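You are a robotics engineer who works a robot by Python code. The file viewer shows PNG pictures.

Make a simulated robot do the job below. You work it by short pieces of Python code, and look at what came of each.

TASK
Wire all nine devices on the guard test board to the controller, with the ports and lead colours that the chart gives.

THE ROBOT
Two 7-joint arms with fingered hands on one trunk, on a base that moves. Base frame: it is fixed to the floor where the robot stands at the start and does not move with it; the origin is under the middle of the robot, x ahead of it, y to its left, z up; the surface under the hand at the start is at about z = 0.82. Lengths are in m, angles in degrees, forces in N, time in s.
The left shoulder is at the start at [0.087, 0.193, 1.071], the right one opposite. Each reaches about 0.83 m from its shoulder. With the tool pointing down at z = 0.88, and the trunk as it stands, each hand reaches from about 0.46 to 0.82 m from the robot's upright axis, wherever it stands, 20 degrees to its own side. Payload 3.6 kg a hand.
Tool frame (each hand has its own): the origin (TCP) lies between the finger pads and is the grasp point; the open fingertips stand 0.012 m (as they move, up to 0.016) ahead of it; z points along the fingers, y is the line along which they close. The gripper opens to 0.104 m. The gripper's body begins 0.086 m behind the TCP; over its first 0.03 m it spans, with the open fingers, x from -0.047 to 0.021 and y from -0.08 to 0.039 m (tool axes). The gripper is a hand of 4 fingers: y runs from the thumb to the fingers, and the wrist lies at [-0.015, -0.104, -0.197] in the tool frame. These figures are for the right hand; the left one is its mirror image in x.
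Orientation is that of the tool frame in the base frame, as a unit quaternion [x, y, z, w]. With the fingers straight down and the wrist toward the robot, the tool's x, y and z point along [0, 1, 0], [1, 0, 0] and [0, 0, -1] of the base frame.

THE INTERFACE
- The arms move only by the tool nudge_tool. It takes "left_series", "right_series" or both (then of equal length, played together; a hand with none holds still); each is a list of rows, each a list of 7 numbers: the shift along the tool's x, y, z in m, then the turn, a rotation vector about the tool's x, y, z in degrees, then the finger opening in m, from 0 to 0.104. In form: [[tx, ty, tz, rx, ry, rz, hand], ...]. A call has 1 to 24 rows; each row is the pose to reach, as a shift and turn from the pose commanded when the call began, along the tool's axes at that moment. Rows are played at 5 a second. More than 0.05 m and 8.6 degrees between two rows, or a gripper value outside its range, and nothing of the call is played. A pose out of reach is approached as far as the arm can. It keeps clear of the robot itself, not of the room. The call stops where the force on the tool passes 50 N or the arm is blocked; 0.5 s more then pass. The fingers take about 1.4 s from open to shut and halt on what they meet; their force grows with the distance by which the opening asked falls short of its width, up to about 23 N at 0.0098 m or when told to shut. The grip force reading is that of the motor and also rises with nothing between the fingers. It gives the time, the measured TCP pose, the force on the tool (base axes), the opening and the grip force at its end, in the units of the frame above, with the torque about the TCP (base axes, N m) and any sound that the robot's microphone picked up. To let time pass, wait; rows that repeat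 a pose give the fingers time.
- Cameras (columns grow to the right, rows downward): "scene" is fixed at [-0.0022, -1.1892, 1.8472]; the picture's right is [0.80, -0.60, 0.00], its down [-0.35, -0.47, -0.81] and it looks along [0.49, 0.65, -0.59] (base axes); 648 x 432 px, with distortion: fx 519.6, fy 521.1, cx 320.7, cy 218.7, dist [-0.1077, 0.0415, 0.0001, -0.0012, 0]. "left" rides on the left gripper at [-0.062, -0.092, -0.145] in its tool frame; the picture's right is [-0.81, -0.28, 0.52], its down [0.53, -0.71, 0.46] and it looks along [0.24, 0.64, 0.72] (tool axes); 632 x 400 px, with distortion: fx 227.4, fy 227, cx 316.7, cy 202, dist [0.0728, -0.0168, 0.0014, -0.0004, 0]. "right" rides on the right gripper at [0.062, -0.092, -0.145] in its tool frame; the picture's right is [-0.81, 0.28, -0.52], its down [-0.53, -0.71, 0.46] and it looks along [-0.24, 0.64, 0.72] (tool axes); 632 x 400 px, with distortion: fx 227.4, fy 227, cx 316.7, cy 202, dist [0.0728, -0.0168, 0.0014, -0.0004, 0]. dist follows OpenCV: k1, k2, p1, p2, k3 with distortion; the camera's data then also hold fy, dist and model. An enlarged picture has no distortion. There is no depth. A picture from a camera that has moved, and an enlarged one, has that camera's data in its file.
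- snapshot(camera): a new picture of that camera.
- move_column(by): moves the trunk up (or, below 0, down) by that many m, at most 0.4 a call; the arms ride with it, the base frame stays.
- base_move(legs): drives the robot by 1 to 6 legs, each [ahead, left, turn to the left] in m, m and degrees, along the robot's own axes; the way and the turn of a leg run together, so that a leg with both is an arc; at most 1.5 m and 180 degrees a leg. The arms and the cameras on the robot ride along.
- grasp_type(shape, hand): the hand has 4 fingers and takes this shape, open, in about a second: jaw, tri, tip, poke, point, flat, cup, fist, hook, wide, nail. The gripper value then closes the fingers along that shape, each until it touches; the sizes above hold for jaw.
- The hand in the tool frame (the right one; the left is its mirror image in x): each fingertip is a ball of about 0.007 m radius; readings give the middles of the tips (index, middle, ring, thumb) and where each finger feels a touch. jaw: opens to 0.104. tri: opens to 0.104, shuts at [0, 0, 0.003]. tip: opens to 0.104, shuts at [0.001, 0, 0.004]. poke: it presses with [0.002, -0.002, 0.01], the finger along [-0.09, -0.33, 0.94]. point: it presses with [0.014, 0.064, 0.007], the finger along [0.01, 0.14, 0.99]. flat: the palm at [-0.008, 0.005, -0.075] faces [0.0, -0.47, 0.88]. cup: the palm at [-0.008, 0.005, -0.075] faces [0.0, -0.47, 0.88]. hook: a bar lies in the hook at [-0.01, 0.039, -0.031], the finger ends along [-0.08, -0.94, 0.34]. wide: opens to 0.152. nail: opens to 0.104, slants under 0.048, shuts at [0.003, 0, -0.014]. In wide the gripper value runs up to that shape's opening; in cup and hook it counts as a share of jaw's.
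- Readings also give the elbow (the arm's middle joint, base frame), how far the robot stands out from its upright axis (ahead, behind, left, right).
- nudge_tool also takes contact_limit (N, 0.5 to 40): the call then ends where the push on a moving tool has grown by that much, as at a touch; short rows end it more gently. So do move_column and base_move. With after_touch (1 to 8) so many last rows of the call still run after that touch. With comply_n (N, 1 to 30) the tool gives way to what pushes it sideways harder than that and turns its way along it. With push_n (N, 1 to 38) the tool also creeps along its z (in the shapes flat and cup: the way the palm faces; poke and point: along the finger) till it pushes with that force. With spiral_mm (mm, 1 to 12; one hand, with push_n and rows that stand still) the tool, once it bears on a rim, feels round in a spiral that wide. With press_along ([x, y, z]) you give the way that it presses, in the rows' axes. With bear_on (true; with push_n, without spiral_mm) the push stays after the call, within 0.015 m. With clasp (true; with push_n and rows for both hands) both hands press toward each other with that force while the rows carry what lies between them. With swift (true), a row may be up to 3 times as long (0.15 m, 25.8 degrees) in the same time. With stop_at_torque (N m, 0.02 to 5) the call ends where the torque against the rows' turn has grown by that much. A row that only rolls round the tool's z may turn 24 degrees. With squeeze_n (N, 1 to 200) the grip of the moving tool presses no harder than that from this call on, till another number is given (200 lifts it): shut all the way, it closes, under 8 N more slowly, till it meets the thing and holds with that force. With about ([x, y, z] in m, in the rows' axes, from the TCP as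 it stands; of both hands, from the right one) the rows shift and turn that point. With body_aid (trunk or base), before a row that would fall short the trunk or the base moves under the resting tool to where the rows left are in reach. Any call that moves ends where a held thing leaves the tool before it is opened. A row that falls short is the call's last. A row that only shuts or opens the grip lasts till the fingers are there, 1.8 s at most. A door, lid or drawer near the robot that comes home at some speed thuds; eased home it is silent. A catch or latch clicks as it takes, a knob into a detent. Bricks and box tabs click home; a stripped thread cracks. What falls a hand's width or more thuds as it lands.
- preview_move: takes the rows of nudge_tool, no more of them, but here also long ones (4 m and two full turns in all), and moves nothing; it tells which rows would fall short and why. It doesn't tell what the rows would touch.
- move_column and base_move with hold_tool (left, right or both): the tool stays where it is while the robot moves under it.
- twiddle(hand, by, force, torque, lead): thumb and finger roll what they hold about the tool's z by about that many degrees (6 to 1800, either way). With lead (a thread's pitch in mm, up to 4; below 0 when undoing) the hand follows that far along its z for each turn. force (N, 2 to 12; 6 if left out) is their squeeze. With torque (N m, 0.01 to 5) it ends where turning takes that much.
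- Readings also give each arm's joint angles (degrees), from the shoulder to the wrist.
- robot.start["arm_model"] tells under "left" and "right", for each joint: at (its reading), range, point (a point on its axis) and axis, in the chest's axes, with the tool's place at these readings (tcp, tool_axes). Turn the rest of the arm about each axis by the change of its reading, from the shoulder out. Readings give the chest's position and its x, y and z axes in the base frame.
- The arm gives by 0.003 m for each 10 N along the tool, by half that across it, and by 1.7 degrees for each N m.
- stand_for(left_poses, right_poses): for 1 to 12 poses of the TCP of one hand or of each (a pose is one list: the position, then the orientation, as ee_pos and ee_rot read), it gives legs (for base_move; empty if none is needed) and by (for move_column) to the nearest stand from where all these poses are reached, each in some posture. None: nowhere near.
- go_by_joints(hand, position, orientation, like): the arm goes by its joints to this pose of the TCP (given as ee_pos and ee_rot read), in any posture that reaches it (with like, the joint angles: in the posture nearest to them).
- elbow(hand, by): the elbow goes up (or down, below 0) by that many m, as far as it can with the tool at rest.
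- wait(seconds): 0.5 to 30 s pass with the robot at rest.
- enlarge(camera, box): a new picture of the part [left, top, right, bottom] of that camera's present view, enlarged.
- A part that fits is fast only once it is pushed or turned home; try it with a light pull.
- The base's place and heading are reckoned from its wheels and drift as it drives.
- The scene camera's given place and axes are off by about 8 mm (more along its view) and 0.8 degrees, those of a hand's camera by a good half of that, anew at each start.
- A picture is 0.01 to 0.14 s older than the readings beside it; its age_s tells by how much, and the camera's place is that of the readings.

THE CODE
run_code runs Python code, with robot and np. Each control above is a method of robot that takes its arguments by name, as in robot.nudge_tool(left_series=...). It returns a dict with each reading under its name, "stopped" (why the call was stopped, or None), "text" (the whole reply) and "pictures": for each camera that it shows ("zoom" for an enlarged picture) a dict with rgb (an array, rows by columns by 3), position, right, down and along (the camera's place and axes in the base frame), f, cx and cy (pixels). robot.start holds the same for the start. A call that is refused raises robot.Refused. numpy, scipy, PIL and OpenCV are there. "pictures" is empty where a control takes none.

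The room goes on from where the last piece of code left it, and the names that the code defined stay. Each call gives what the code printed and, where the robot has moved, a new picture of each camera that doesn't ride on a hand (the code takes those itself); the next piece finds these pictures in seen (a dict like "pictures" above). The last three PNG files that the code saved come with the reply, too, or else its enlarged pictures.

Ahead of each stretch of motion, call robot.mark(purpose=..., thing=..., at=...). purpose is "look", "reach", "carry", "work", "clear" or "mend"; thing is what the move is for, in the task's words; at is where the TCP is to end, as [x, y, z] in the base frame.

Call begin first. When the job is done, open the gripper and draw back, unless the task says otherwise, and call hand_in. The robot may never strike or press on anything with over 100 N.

Request:
begin()

```text
The code runs in /workdir/runs/start0.
clock: 0.0
left_ee_pos: [0.5365, 0.1347, 1.1703]
left_ee_rot: [0.708, 0.707, 0.0, 0.0]
left_contact_force: [0.5, -0.3, 0.5]
left_wrist_torque: [-0.02, 0.01, 0.03]
left_finger_gap: 0.1036
left_grasp_force: 0.1
left_shape: jaw
left_fingertips: [[-0.0061, 0.0583, 0.0026], [0.0115, 0.0598, 0.0046], [0.0281, 0.0598, 0.0009], [0.0003, -0.0593, 0.0013]]
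left_joint angles: [139.8, 31.7, -52.7, 92.5, 71.1, -115.2, 50.6]
left_elbow: [0.3509, 0.3371, 1.1609]
right_ee_pos: [0.4184, -0.2017, 1.1471]
right_ee_rot: [0.707, 0.707, 0.0, 0.0]
right_contact_force: [-0.5, -0.7, 0.2]
right_wrist_torque: [-0.03, 0.02, 0.0]
right_finger_gap: 0.1035
right_grasp_force: 0.0
right_shape: jaw
right_fingertips: [[0.0059, 0.0574, 0.0031], [-0.0108, 0.0587, 0.0038], [-0.0282, 0.0601, -0.0004], [-0.0009, -0.0593, 0.0023]]
right_joint angles: [33.4, 130.9, 40.7, 118.8, -63.9, 71.6, -128.9]
right_elbow: [0.1104, -0.4145, 1.2894]
trunk travel left (down, up): [-0.3, 0.236]
robot x, y, heading: [-0.0, -0.0015, -0.3]
stands out: [0.613, 0.284, 0.415, 0.493]
chest position: [0.07, -0.0002, 1.0817]
chest axes: [[0.8266, 0.0, -0.5628], [0.0, 1.0, 0.0], [0.5628, 0.0, 0.8266]]
at 0 s; pictures: scene
```

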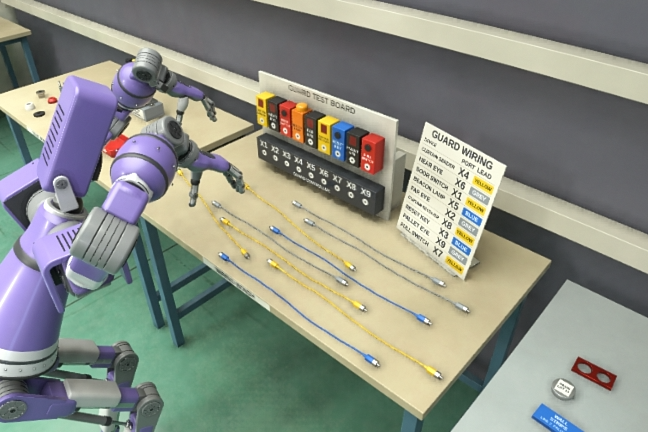

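```python
from PIL import Image
import cv2, json
print(robot.start.keys())
print(json.dumps(robot.start['arm_model'],default=str))
def save(p,name):
    Image.fromarray(np.asarray(p['rgb']).astype('uint8')).save(name)
z1=robot.enlarge(camera='scene',box=[385,110,525,290])['pictures']['zoom']; save(z1,'chart.png')
z2=robot.enlarge(camera='scene',box=[245,60,410,230])['pictures']['zoom']; save(z2,'board.png')
z3=robot.enlarge(camera='scene',box=[160,160,490,400])['pictures']['zoom']; save(z3,'table.png')
for z in (z1,z2,z3): print({k:(v if k!='rgb' else v.shape) for k,v in z.items()})
print({k:(v if k!='rgb' else v.shape) for k,v in robot.start['pictures']['scene'].items()})
```

```text
dict_keys(['stopped', 'text', 'clock', 'left_ee_pos', 'left_ee_rot', 'left_contact_force', 'left_wrist_torque', 'left_finger_gap', 'left_grasp_force', 'left_shape', 'left_fingertips', 'left_joint angles', 'left_elbow', 'right_ee_pos', 'right_ee_rot', 'right_contact_force', 'right_wrist_torque', 'right_finger_gap', 'right_grasp_force', 'right_shape', 'right_fingertips', 'right_joint angles', 'right_elbow', 'trunk travel left (down, up)', 'robot x, y, heading', 'stands out', 'chest position', 'chest axes', 'pictures', 'arm_model'])
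{"left": {"at": [139.83, 31.67, -52.67, 92.5, 71.15, -115.17, 50.56], "range": [[-66.0, 170.0], [-23.0, 147.0], [-147.0, 147.0], [2.0, 144.0], [-164.0, 164.0], [-115.0, 115.0], [-172.0, 172.0]], "point": [[0.02, 0.1246, 0.0], [0.02, 0.1926, 0.0], [0.0714, 0.2418, 0.0609], [0.1856, 0.3367, 0.2236], [0.1813, 0.2867, 0.3062], [0.1386, 0.1498, 0.4396], [0.1907, 0.1498, 0.422]], "axis": [[0.0, -1.0, 0.0], [-0.7642, 0.0, 0.645], [-0.5489, -0.5251, -0.6503], [0.813, -0.5161, -0.2696], [0.2178, 0.699, -0.6812], [-0.2483, -0.6353, -0.7313], [-0.9469, 0.0, 0.3215]], "slides": [false, false, false, false, false, false, false], "tcp": [0.3359, 0.1348, 0.3354], "tool_axes": [[0.0, 1.0, 0.0], [0.8266, 0.0, 0.5627], [0.5627, 0.0, -0.8266]]}, "right": {"at": [33.41, 130.95, 40.72, 118.78, -63.92, 71.6, -128.9], "range": [[-66.0, 170.0], [-23.0, 147.0], [-147.0, 147.0], [2.0, 144.0], [-164.0, 164.0], [-115.0, 115.0], [-172.0, 172.0]], "point": [[0.02, -0.1246, 0.0], [0.02, -0.1926, 0.0], [-0.0138, -0.2633, 0.0512], [-0.0821, -0.4158, 0.1949], [-0.041, -0.361, 0.2631], [0.055, -0.2164, 0.3538], [0.1071, -0.2164, 0.3361]], "axis": [[0.0, -1.0, 0.0], [-0.8347, 0.0, -0.5506], [-0.3609, -0.7553, 0.5471], [-0.8598, 0.4967, 0.1186], [0.4904, 0.7384, 0.4628], [-0.2502, 0.628, -0.7369], [0.9469, 0.0001, -0.3214]], "slides": [false, false, false, false, false, false, false], "tcp": [0.2524, -0.2014, 0.2495], "tool_axes": [[-0.0001, 1.0, 0.0001], [0.8266, 0.0, 0.5628], [0.5628, 0.0001, -0.8266]]}}
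{'position': array([-0.0022, -1.1892,  1.8472]), 'right': array([ 0.7972, -0.6037,  0.    ]), 'down': array([-0.3544, -0.4681, -0.8095]), 'along': array([ 0.4887,  0.6453, -0.5871]), 'f': 1237.1, 'cx': -1.5, 'cy': 263.8, 'age_s': 0.094, 'rgb': (436, 648, 3)}
{'position': array([-0.0022, -1.1892,  1.8472]), 'right': array([ 0.7972, -0.6037,  0.    ]), 'down': array([-0.3544, -0.4681, -0.8095]), 'along': array([ 0.4887,  0.6453, -0.5871]), 'f': 1320.2, 'cx': 306.1, 'cy': 407.5, 'age_s': 0.094, 'rgb': (436, 648, 3)}
{'position': array([-0.0022, -1.1892,  1.8472]), 'right': array([ 0.7972, -0.6037,  0.    ]), 'down': array([-0.3544, -0.4681, -0.8095]), 'along': array([ 0.4887,  0.6453, -0.5871]), 'f': 926.9, 'cx': 315.4, 'cy': 105.8, 'age_s': 0.094, 'rgb': (436, 648, 3)}
{'position': array([-0.0022, -1.1892,  1.8472]), 'right': array([ 0.7972, -0.6037,  0.    ]), 'down': array([-0.3544, -0.4681, -0.8095]), 'along': array([ 0.4887,  0.6453, -0.5871]), 'f': 519.6, 'cx': 320.7, 'cy': 218.7, 'fy': 521.1, 'dist': array([-1.077e-01,  4.150e-02,  1.000e-04, -1.200e-03,  0.000e+00]), 'model': 'radial', 'age_s': 0.094, 'rgb': (432, 648, 3)}
at 0 s; pictures: chart.png, board.png, table.png
```

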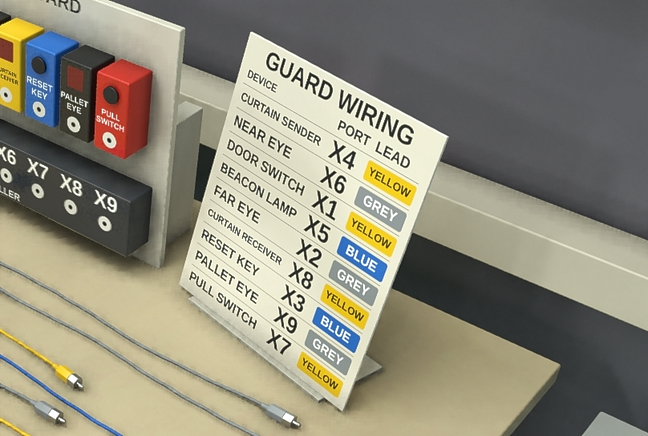

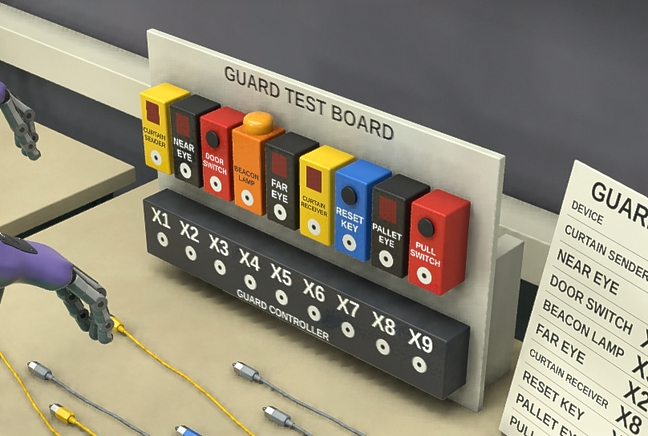

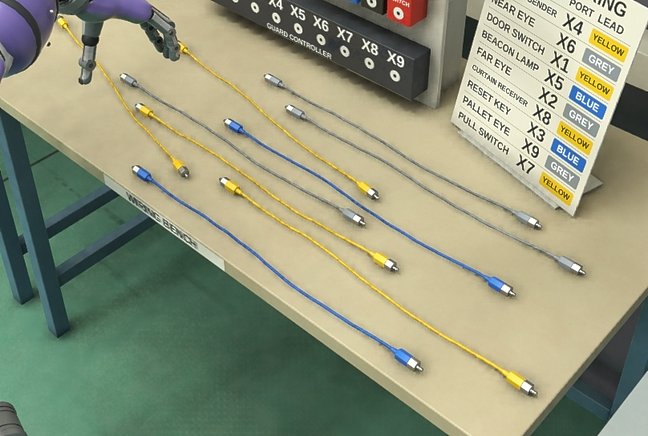

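```python
L0=robot.snapshot(camera='left')['pictures']['left']; save(L0,'L0.png')
R0=robot.snapshot(camera='right')['pictures']['right']; save(R0,'R0.png')
for z in (L0,R0): print({k:(v if k!='rgb' else v.shape) for k,v in z.items()})
```

```text
{'position': array([0.4459, 0.0729, 1.3144]), 'right': array([-0.2774, -0.8099, -0.5169]), 'down': array([-0.7128,  0.5342, -0.4545]), 'along': array([ 0.6442,  0.2423, -0.7254]), 'f': 227.4, 'cx': 316.7, 'cy': 202.0, 'fy': 227.0, 'dist': array([ 0.0728, -0.0168,  0.0014, -0.0004,  0.    ]), 'model': 'radial', 'age_s': 0.076, 'rgb': (400, 632, 3)}
{'position': array([ 0.3252, -0.1387,  1.2907]), 'right': array([ 0.2758, -0.8109,  0.5162]), 'down': array([-0.7132, -0.5327, -0.4557]), 'along': array([ 0.6444, -0.2426, -0.7252]), 'f': 227.4, 'cx': 316.7, 'cy': 202.0, 'fy': 227.0, 'dist': array([ 0.0728, -0.0168,  0.0014, -0.0004,  0.    ]), 'model': 'radial', 'age_s': 0.102, 'rgb': (400, 632, 3)}
at 0 s; pictures: L0.png, R0.png
```

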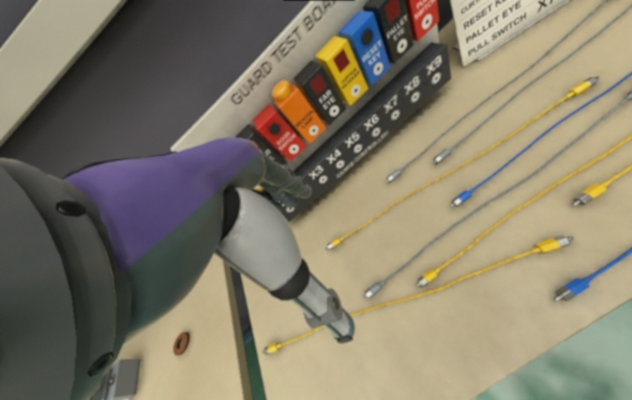

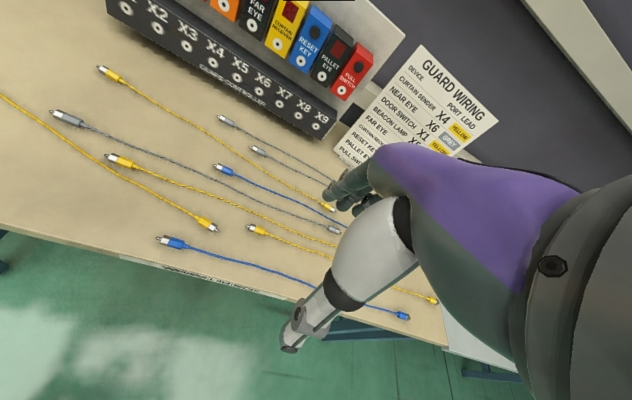

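```python
def zoom(cam,box,name=None):
    p=robot.enlarge(camera=cam,box=box)['pictures']['zoom']
    if name: save(p,name)
    return p
a=zoom('scene',[350,300,458,390],'a.png')
b=zoom('scene',[200,200,308,272],'b.png')
c=zoom('scene',[300,130,408,220],'c.png')
```

```text
at 0 s; pictures: a.png, b.png, c.png
```

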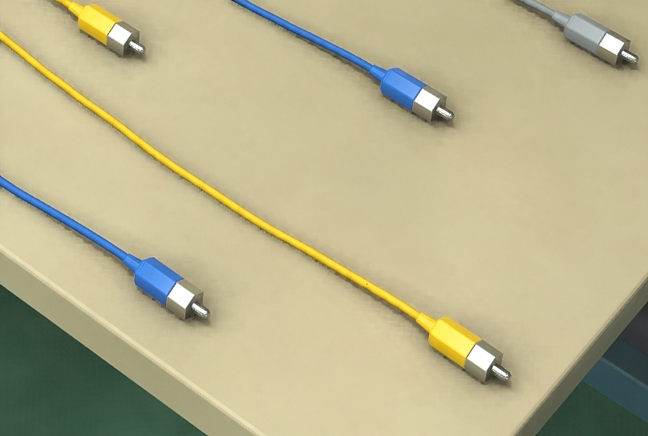

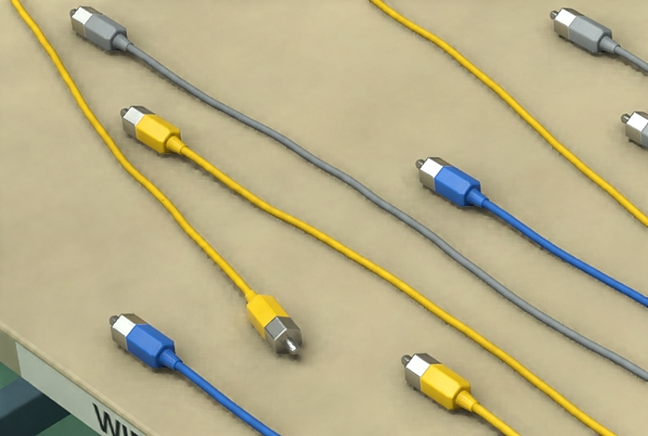

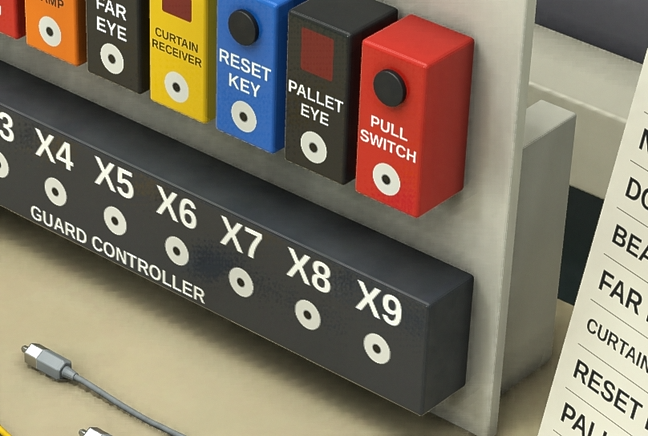

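```python
a=zoom('left',[510,170,630,320],'a.png')
b=zoom('right',[140,190,260,270],'b.png')
c=zoom('left',[290,60,460,220],'c.png')
```

```text
at 0 s; pictures: a.png, b.png, c.png
```

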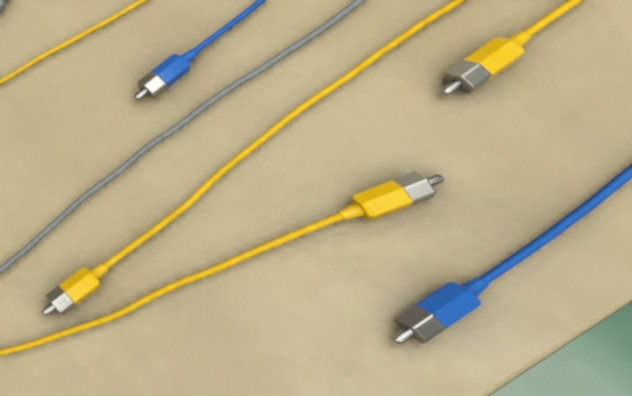

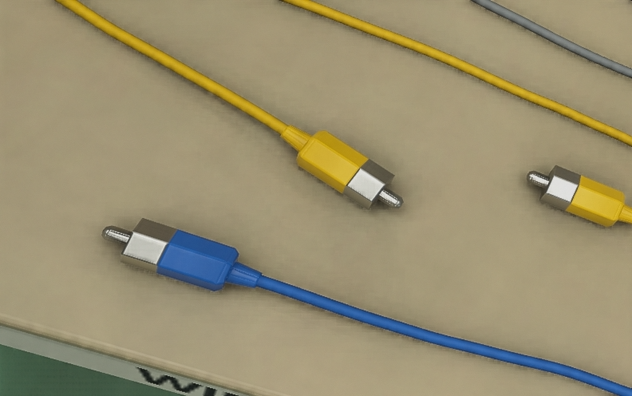

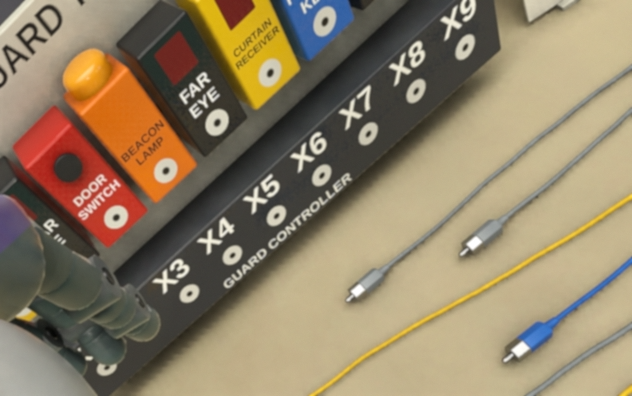

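```python
from scipy.spatial.transform import Rotation as Rot
from scipy.optimize import least_squares
from PIL import ImageDraw
np.set_printoptions(precision=4,suppress=True,linewidth=160)
def camR(p): 
    M=np.array([p['right'],p['down'],p['along']],float).T
    u,s,vt=np.linalg.svd(M); return u@vt
def Kd(p):
    K=np.array([[p['f'],0,p['cx']],[0,p.get('fy',p['f']),p['cy']],[0,0,1.]])
    d=np.array(p.get('dist',np.zeros(5)),float)
    return K,d
def norm_pt(p,uv):
    K,d=Kd(p)
    q=cv2.undistortPointsIter(np.array(uv,float).reshape(-1,1,2),K,d,None,None,(cv2.TERM_CRITERIA_COUNT|cv2.TERM_CRITERIA_EPS,50,1e-9)).reshape(-1,2)
    return q
def ray(p,uv):
    q=norm_pt(p,uv)[0]
    v=camR(p)@np.array([q[0],q[1],1.]); return np.array(p['position'],float),v/np.linalg.norm(v)
def proj(p,X):
    K,d=Kd(p); X=np.array(X,float).reshape(-1,3)
    Xc=(X-np.array(p['position']))@camR(p)
    uv,_=cv2.projectPoints(Xc,np.zeros(3),np.zeros(3),K,d)
    return uv.reshape(-1,2)
def tri(rays):
    A=np.zeros((3,3));b=np.zeros(3)
    for o,v in rays:
        M=np.eye(3)-np.outer(v,v);A+=M;b+=M@o
    X=np.linalg.solve(A,b)
    return X,[np.linalg.norm(np.cross(X-o,v)) for o,v in rays]
def onz(p,uv,z):
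    o,v=ray(p,uv); return o+v*(z-o[2])/v[2]
S0=robot.start['pictures']['scene']
# rough
for nm,s,l,r in [('X9',(366.5,202.5),(438,78),(315.5,127)),('pull',(367.5,167),(426,24),(342,91)),('X3',(286.5,163.5),(321,179.5),(187,47))]:
    print(nm,tri([ray(S0,s),ray(L0,l),ray(R0,r)]))
print(tri([ray(S0,(226,221)),ray(L0,(431,276)),ray(R0,(124,161))]))
```

```text
X9 (array([ 0.938 , -0.1813,  0.8993]), [np.float64(0.015347695139223502), np.float64(0.0048199364043309476), np.float64(0.010629061582610459)])
pull (array([ 0.9413, -0.1781,  1.0279]), [np.float64(0.014130735341271126), np.float64(0.005526812694933606), np.float64(0.009874525418066413)])
X3 (array([0.8744, 0.177 , 0.9005]), [np.float64(0.01438850971541457), np.float64(0.0021596227068283063), np.float64(0.012748005204622766)])
(array([0.5626, 0.0771, 0.849 ]), [np.float64(0.010547520341816984), np.float64(0.0018088819060412258), np.float64(0.010550080079214607)])
at 0 s; pictures: none, as the robot has not moved
```

```python
import time
def mosaic(cam,box,scale=6,base=None):
    W,H=(648,432) if cam=='scene' else (632,400)
    tw,th=W/scale,H/scale
    nx=int(np.ceil((box[2]-box[0])/(tw*0.8))); ny=int(np.ceil((box[3]-box[1])/(th*0.8)))
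    xs=np.linspace(box[0],box[2]-tw,nx) if nx>1 else [(box[0]+box[2]-tw)/2]
    ys=np.linspace(box[1],box[3]-th,ny) if ny>1 else [(box[1]+box[3]-th)/2]
    tiles=[]
    for y in ys:
        for x in xs:
            x=min(max(x,0),W-tw); y=min(max(y,0),H-th)
            tiles.append(zoom(cam,[int(round(x)),int(round(y)),int(round(x+tw)),int(round(y+th))]))
    f=(519.6 if cam=='scene' else 227.4)*scale
    ext=np.array([[(-t['cx'])/t['f'],(-t['cy'])/t['f'],(t['rgb'].shape[1]-1-t['cx'])/t['f'],(t['rgb'].shape[0]-1-t['cy'])/t['f']] for t in tiles])
    x0,y0,x1,y1=ext[:,0].min(),ext[:,1].min(),ext[:,2].max(),ext[:,3].max()
    cx,cy=-x0*f,-y0*f; w,h=int((x1-x0)*f),int((y1-y0)*f)
    acc=np.zeros((h,w,3),np.float32);wt=np.zeros((h,w),np.float32)
    for t in tiles:
        s=f/t['f'];M=np.array([[s,0,cx-s*t['cx']],[0,s,cy-s*t['cy']]])
        hh,ww=t['rgb'].shape[:2]
        m=np.minimum.outer(np.minimum(np.arange(hh),np.arange(hh)[::-1]),np.minimum(np.arange(ww),np.arange(ww)[::-1])).astype(np.float32)**2
        mw=cv2.warpAffine(m,M,(w,h));acc+=cv2.warpAffine(t['rgb'].astype(np.float32),M,(w,h),borderMode=cv2.BORDER_REPLICATE)*mw[...,None];wt+=mw
    img=(acc/np.maximum(wt,1e-6)[...,None]).clip(0,255).astype('uint8')
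    t=tiles[0]
    return dict(rgb=img,position=t['position'],right=t['right'],down=t['down'],along=t['along'],f=f,cx=cx,cy=cy)
t=time.time()
MS=mosaic('scene',[170,60,500,400],6); print(time.time()-t,MS['rgb'].shape)
save(MS,'MS.png')
```

```text
26.703083753585815 (2084, 2028, 3)
at 0 s; pictures: none, as the robot has not moved
```

```python
ML=mosaic('left',[250,0,632,375],4); save(ML,'ML.png')
MR=mosaic('right',[0,0,450,335],4); save(MR,'MR.png')
print(ML['rgb'].shape, MR['rgb'].shape)
import os; print(os.getcwd())
```

```text
(1448, 1472, 3) (1296, 1731, 3)
/workdir/runs/start0
at 0 s; pictures: ML.png, MR.png
```

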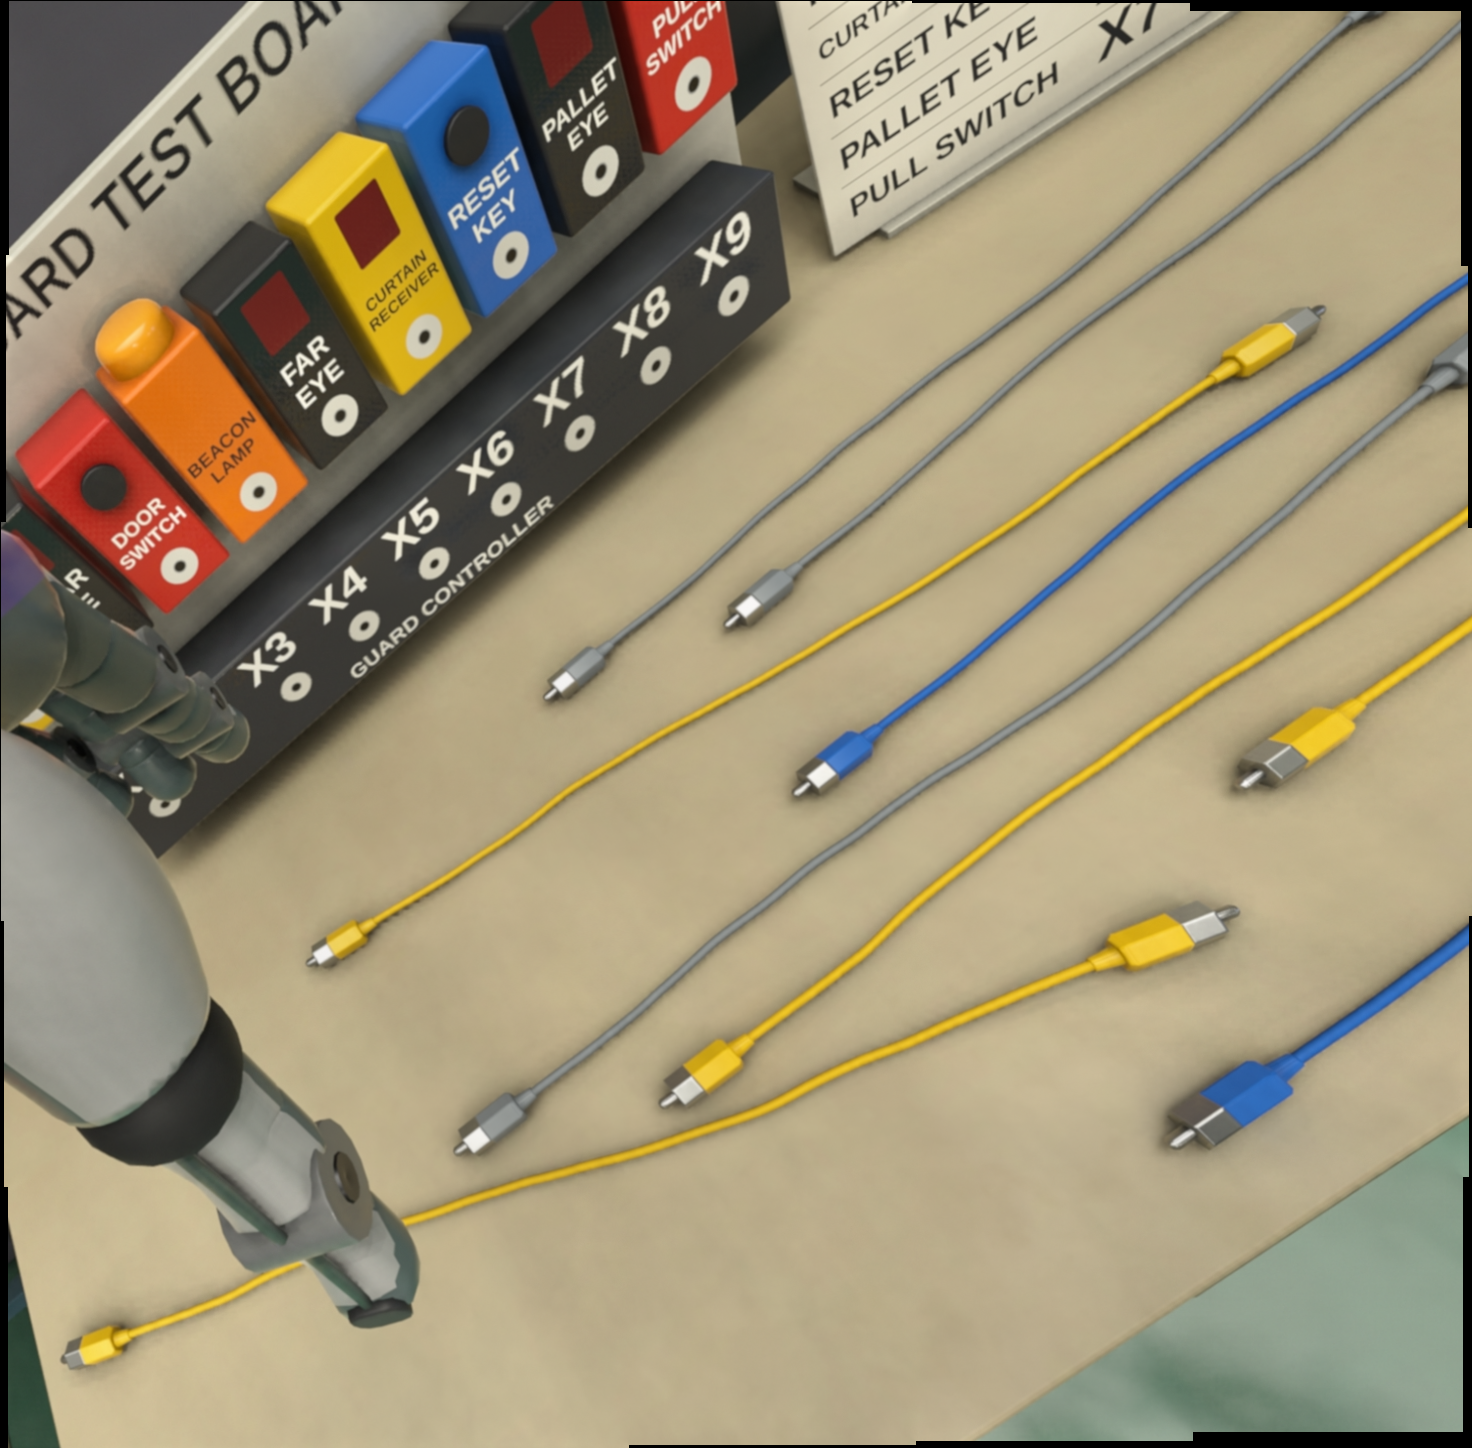

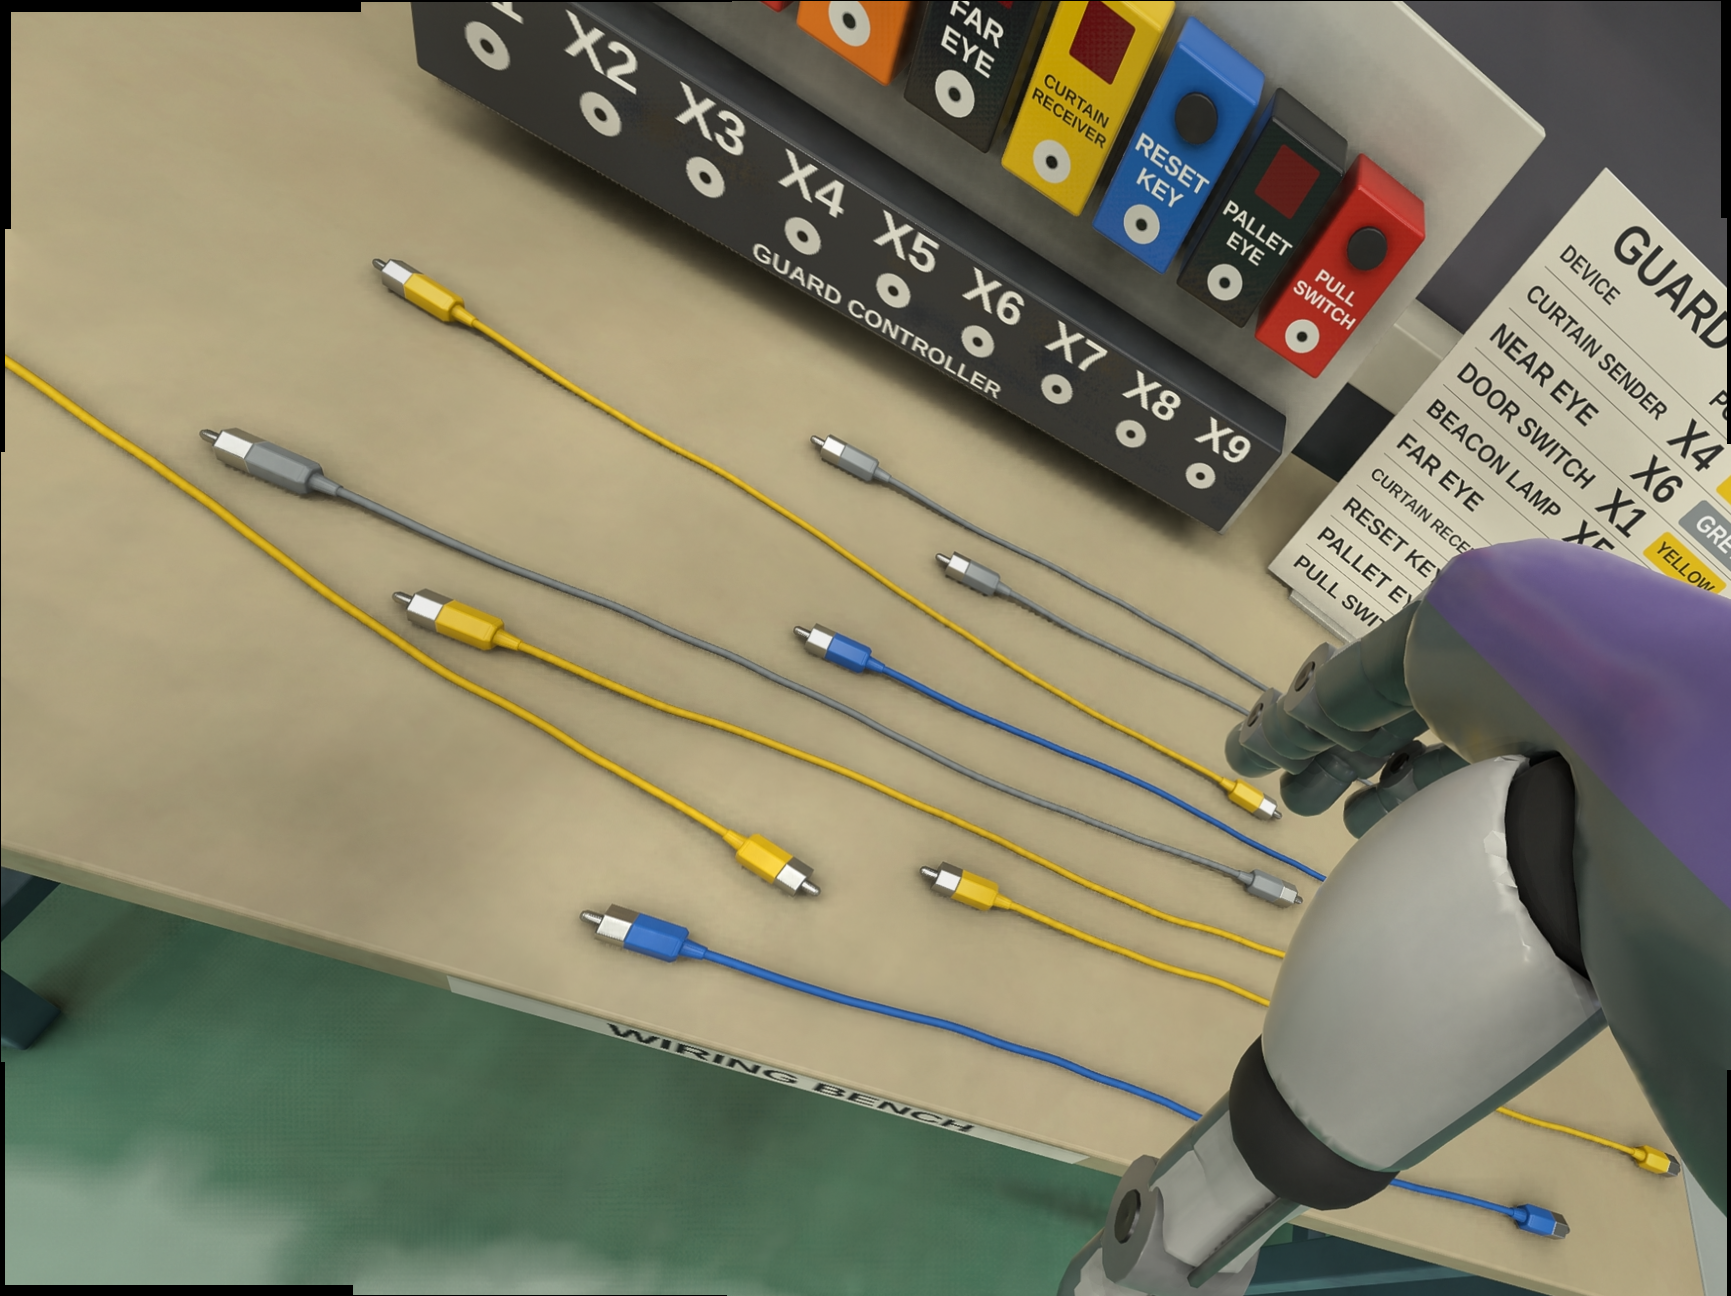

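View /workdir/runs/start0/MS.png

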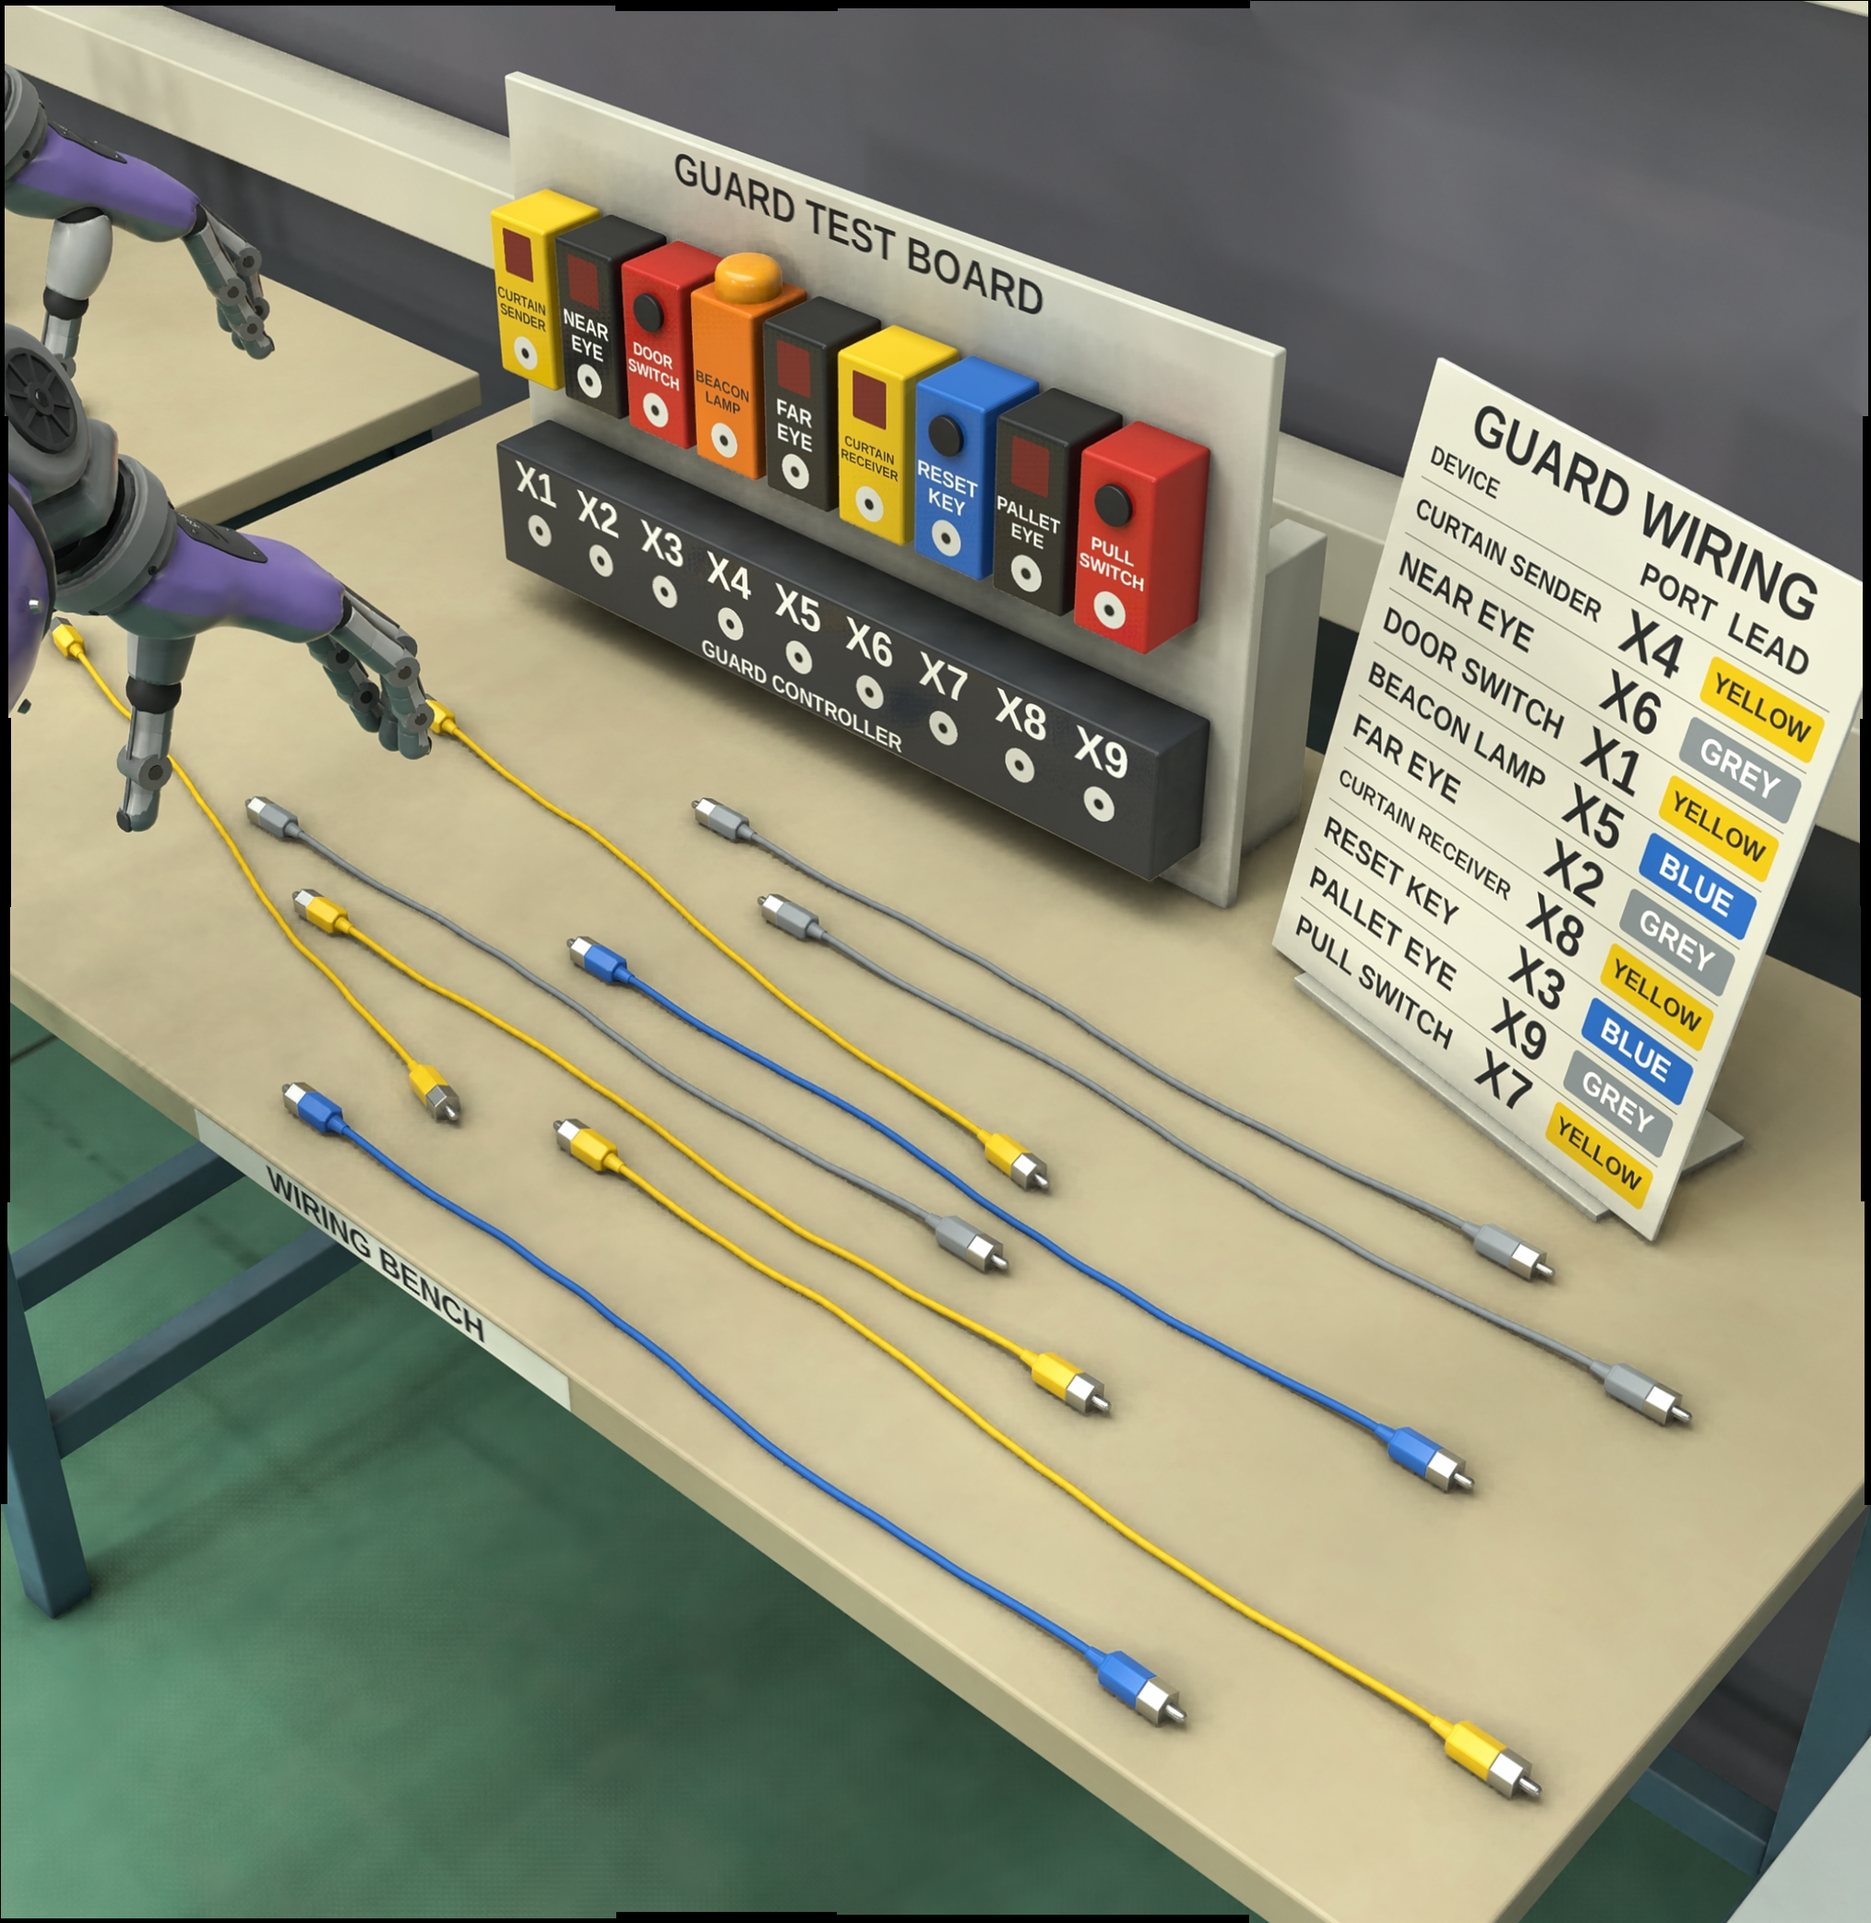

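```python
def ringfit(p,uv,r=30):
    img=p['rgb'];u,v=int(round(uv[0])),int(round(uv[1]))
    x0,y0=max(u-r,0),max(v-r,0)
    c=img[y0:v+r+1,x0:u+r+1].astype(np.float32)
    g=c.min(2)
    up=4
    g=cv2.resize(g,None,fx=up,fy=up,interpolation=cv2.INTER_CUBIC)
    hi=np.percentile(g,92); lo=np.percentile(g,25)
    m=(g>(hi+lo)/2).astype('uint8')
    cs,hier=cv2.findContours(m,cv2.RETR_CCOMP,cv2.CHAIN_APPROX_NONE)
    best=None
    for i,cc in enumerate(cs):
        if hier[0][i][3]!=-1 or len(cc)<30: continue
        e=cv2.fitEllipse(cc)
        ctr=(np.array(e[0])+0.5)/up-0.5+[x0,y0]
        area=cv2.contourArea(cc); ea=np.pi*e[1][0]*e[1][1]/4
        d=np.linalg.norm(ctr-uv)
        if abs(area/ea-1)<0.04 and d<r*0.5 and (best is None or area>best[0]): best=(area,ctr,np.array(e[1])/up,e[2])
    return None if best is None else best[1:]
k=2028/1904
sS={'D1':(535,359),'D2':(600,388),'D3':(667,417),'D4':(737,448),'D5':(809,480),'D6':(884,513),'D7':(962,548),'D8':(1044,583),'D9':(1129,621),
'X1':(549,540),'X2':(612,570),'X3':(676,602),'X4':(743,635),'X5':(813,669),'X6':(885,704),'X7':(960,740),'X8':(1038,778),'X9':(1118,818)}
sS={n:np.array(v)*k for n,v in sS.items()}
sL={'D3':(179,566),'D4':(258,492),'D5':(340,415),'D6':(424,336),'D7':(511,255),'D8':(600,172),'D9':(693,84),'X3':(296,687),'X4':(364,626),'X5':(434,563),'X6':(506,499),'X7':(579,433),'X8':(655,365),'X9':(733,296)}
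sR={'X1':(487,46),'X2':(600,114),'X3':(705,177),'X4':(802,236),'X5':(893,290),'X6':(977,341),'X7':(1057,389),'X8':(1130,433),'X9':(1200,475),'D5':(954,94),'D6':(1051,161),'D7':(1141,224),'D8':(1224,282),'D9':(1302,336)}
OB={'S':{},'L':{},'R':{}}
for cn,p,s in (('S',MS,sS),('L',ML,sL),('R',MR,sR)):
    for n,uv in s.items():
        r=ringfit(p,np.array(uv,float),32)
        if r is None: print('fail',cn,n); OB[cn][n]=np.array(uv,float); continue
        OB[cn][n]=r[0]
        if np.linalg.norm(r[0]-uv)>1.5: print(cn,n,r[0]-uv,r[1])
# plug: pin tip & cable end of the boot
pS={'y1a':None,'y1b':((464,1137),(420,1083)),'b1a':((289,1107),(353,1149)),'b1b':((1206,1750),(1108,1680)),
'y2a':((565,1144),(634,1187)),'y2b':((1567,1824),(1459,1750)),'y3a':((300,910),(357,947)),'y3b':((1128,1434),(1041,1379)),
'g1a':((252,816),(305,849)),'g1b':((1025,1289),(945,1239)),'b2a':((579,959),(642,995)),'b2b':((1499,1513),(1402,1455)),
'y4b':((1066,1208),(998,1155)),'g2a':((773,916),(838,951)),'g2b':((1720,1444),(1621,1388)),'g3a':((706,818),(767,852)),'g3b':((1581,1297),(1489,1247))}
pL={'y1a':((62,1359),(130,1337)),'y1b':((1238,911),(1091,964)),'b1a':((1171,1144),(1300,1060)),'y2a':((1238,787),(1363,704)),'y3a':((661,1104),(751,1040)),
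'g1a':((455,1152),(536,1094)),'b2a':((794,796),(880,729)),'y4a':((307,964),(377,922)),'y4b':((1325,309),(1213,378)),'g2a':((726,628),(797,569)),'g3a':((545,700),(612,646))}
pR={'y1b':((819,892),(727,836)),'b1a':((581,914),(705,953)),'y2a':((921,870),(1011,905)),'y3a':((393,597),(519,645)),'g1a':((200,434),(337,490)),'b2a':((794,630),(885,669)),
'y4a':((373,262),(474,321)),'g2a':((936,558),(1010,594)),'g3a':((811,439),(889,480)),'y4b':((1280,817),(1225,783)),'g1b':((1301,901),(1240,876))}
for cn,pp,kk in (('S',pS,k),('L',pL,1),('R',pR,1)):
    for n,v in pp.items():
        if v is None: continue
        OB[cn][n+'_t']=np.array(v[0],float)*kk;OB[cn][n+'_c']=np.array(v[1],float)*kk
CAM={'S':MS,'L':ML,'R':MR}
def adj(p,d):
    q=dict(p);R=camR(p)@Rot.from_rotvec(d[3:]).as_matrix()
    q['position']=np.array(p['position'])+camR(p)@d[:3];q['right'],q['down'],q['along']=R.T
    return q
pn=sorted({n for c in OB.values() for n in c if '_' in n})
def sock(b,n):
    o=np.array([b[0],b[1],0]);yaw=b[2];nrm=np.array([np.cos(yaw),np.sin(yaw),0]);lat=np.array([-np.sin(yaw),np.cos(yaw),0])
    i=int(n[1])-5
    if n[0]=='X': return o-lat*i*b[3]+[0,0,b[4]]
    return o-lat*(i*b[3]-b[7])+nrm*b[6]+[0,0,b[5]]
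x0=np.r_[np.zeros(18),[0.9,0.06,0.17,0.06,0.9,1.03,0,0],0.83,np.concatenate([next(onz(CAM[c],OB[c][n],0.83)[:2] for c in 'SLR' if n in OB[c]) for n in pn])]
def res(x):
    r=[]
    for i,c in enumerate('SLR'):
        d=x[6*i:6*i+6];p=adj(CAM[c],d)
        sp,sr=(0.007,np.radians(.6)) if c=='S' else (0.003,np.radians(.35))
        r+=list(d[:3]/sp)+list(d[3:]/sr)
        ns=list(OB[c]);X=[np.r_[x[27+2*pn.index(n):29+2*pn.index(n)],x[26]] if '_' in n else sock(x[18:26],n) for n in ns]
        e=proj(p,X)-np.array([OB[c][n] for n in ns])
        e/=np.array([2.5 if '_' in n else 0.5 for n in ns])[:,None]
        r+=list(e.ravel())
    return np.array(r)
sol=least_squares(res,x0,loss='soft_l1');x=sol.x
print(sol.cost,len(sol.fun),np.abs(sol.fun).max())
print(x[:18].reshape(3,6)*[1000,1000,1000,57.3,57.3,57.3]);print(x[18:27],np.degrees(x[20]))
cov=np.linalg.inv(sol.jac.T@sol.jac);print(np.sqrt(np.diag(cov))[18:27])
PL={n:np.r_[x[27+2*i:29+2*i],x[26]] for i,n in enumerate(pn)}
for n in pn:
    if n.endswith('_t'):
        t,c=PL[n],PL[n[:-1]+'c'];d=t-c;print(n,t,c,round(np.linalg.norm(d),4),round(np.degrees(np.arctan2(d[1],d[0])),1))
BA0=x.copy()
```

```text
L D8 [ 0.0406 -1.6027] [32.3596 53.3688]
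15.26872868431434 262 1.6193062478956564
[[-0.4755  4.4092 -1.3346 -0.4258 -0.1208  0.1612]
 [ 0.8205  1.508  -2.9063  0.0842 -0.5007  0.2406]
 [ 0.0841 -4.6707  2.1646  0.2942 -0.068   0.2139]]
[ 0.8959  0.059   0.1779  0.0601  0.8964  1.0268 -0.0002  0.0001  0.8282] 10.192510288560953
[0.0047 0.0035 0.0041 0.0003 0.0044 0.0039 0.0005 0.0002 0.0044]
b1a_t [ 0.4728 -0.0409  0.8282] [ 0.4817 -0.0933  0.8282] 0.0532 99.6
b1b_t [ 0.5795 -0.6509  0.8282] [ 0.5707 -0.5981  0.8282] 0.0535 -80.6
b2a_t [ 0.6669 -0.0243  0.8282] [ 0.6763 -0.0764  0.8282] 0.053 100.2
b2b_t [ 0.7753 -0.6345  0.8282] [ 0.7658 -0.5823  0.8282] 0.0531 -79.7
g1a_t [0.5856 0.2199 0.8282] [0.5944 0.1679 0.8282] 0.0528 99.6
g1b_t [ 0.6971 -0.3892  0.8282] [ 0.6873 -0.3378  0.8282] 0.0524 -79.2
g2a_t [ 0.779  -0.0585  0.8282] [ 0.7888 -0.1094  0.8282] 0.0519 100.9
g2b_t [ 0.8893 -0.6677  0.8282] [ 0.8803 -0.6152  0.8282] 0.0533 -80.3
g3a_t [0.8055 0.0487 0.8282] [ 0.8141 -0.0035  0.8282] 0.0529 99.3
g3b_t [ 0.9125 -0.5613  0.8282] [ 0.903  -0.5085  0.8282] 0.0536 -79.8
y1a_t [0.5828 0.498  0.8282] [0.5767 0.446  0.8282] 0.0523 83.3
y1b_t [ 0.534  -0.1194  0.8282] [ 0.5384 -0.0668  0.8282] 0.0528 -94.8
y2a_t [ 0.5744 -0.1564  0.8282] [ 0.5821 -0.21    0.8282] 0.0541 98.2
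y2b_t [ 0.6724 -0.7681  0.8282] [ 0.6642 -0.7154  0.8282] 0.0533 -81.1
y3a_t [0.5624 0.1148 0.8282] [0.5713 0.063  0.8282] 0.0526 99.8
y3b_t [ 0.6728 -0.4946  0.8282] [ 0.6633 -0.4421  0.8282] 0.0533 -79.7
y4a_t [0.7284 0.2633 0.8282] [0.7302 0.2103 0.8282] 0.0531 92.0
y4b_t [ 0.752  -0.3556  0.8282] [ 0.7506 -0.3035  0.8282] 0.0522 -88.5
at 0 s; pictures: none, as the robot has not moved
```

```python
a=zoom('scene',[0,180,330,432],'a.png')
b=zoom('scene',[90,30,260,215],'b.png')
MSa=adj(MS,BA0[0:6]);MLa=adj(ML,BA0[6:12]);MRa=adj(MR,BA0[12:18])
S0a=adj(S0,BA0[0:6])
for uv in [(200,1130),(580,1400),(1300,1900),(1904,1515)]: print(onz(MSa,np.array(uv)*k,0.82))
for uv in [(1296,962),(1685,1260),(1630,1243),(1318,1000),(1250,922)]: print('chart',onz(MSa,np.array(uv)*k,0.82))
print(onz(S0a,(421,416),0.82),onz(S0a,(551,260),0.82))
print('leg',onz(S0a,(178,346),0),onz(S0a,(160,327),0))
print(onz(MLa,(60,1445),0.82),onz(MLa,(10,1220),0.82))
```

```text
[ 0.4287 -0.0201  0.82  ]
[ 0.4832 -0.3123  0.82  ]
[ 0.5644 -0.7241  0.82  ]
[ 0.9289 -0.7438  0.82  ]
chart [ 0.9993 -0.2692  0.82  ]
chart [ 0.9822 -0.57    0.82  ]
chart [ 0.9698 -0.5446  0.82  ]
chart [ 0.9845 -0.3025  0.82  ]
chart [ 1.0049 -0.2247  0.82  ]
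[ 0.5641 -0.8042  0.82  ] [ 1.263  -0.6777  0.82  ]
leg [0.3992 0.4263 0.    ] [0.3793 0.5832 0.    ]
[0.5434 0.5137 0.82  ] [0.681  0.5368 0.82  ]
at 0 s; pictures: a.png, b.png
```

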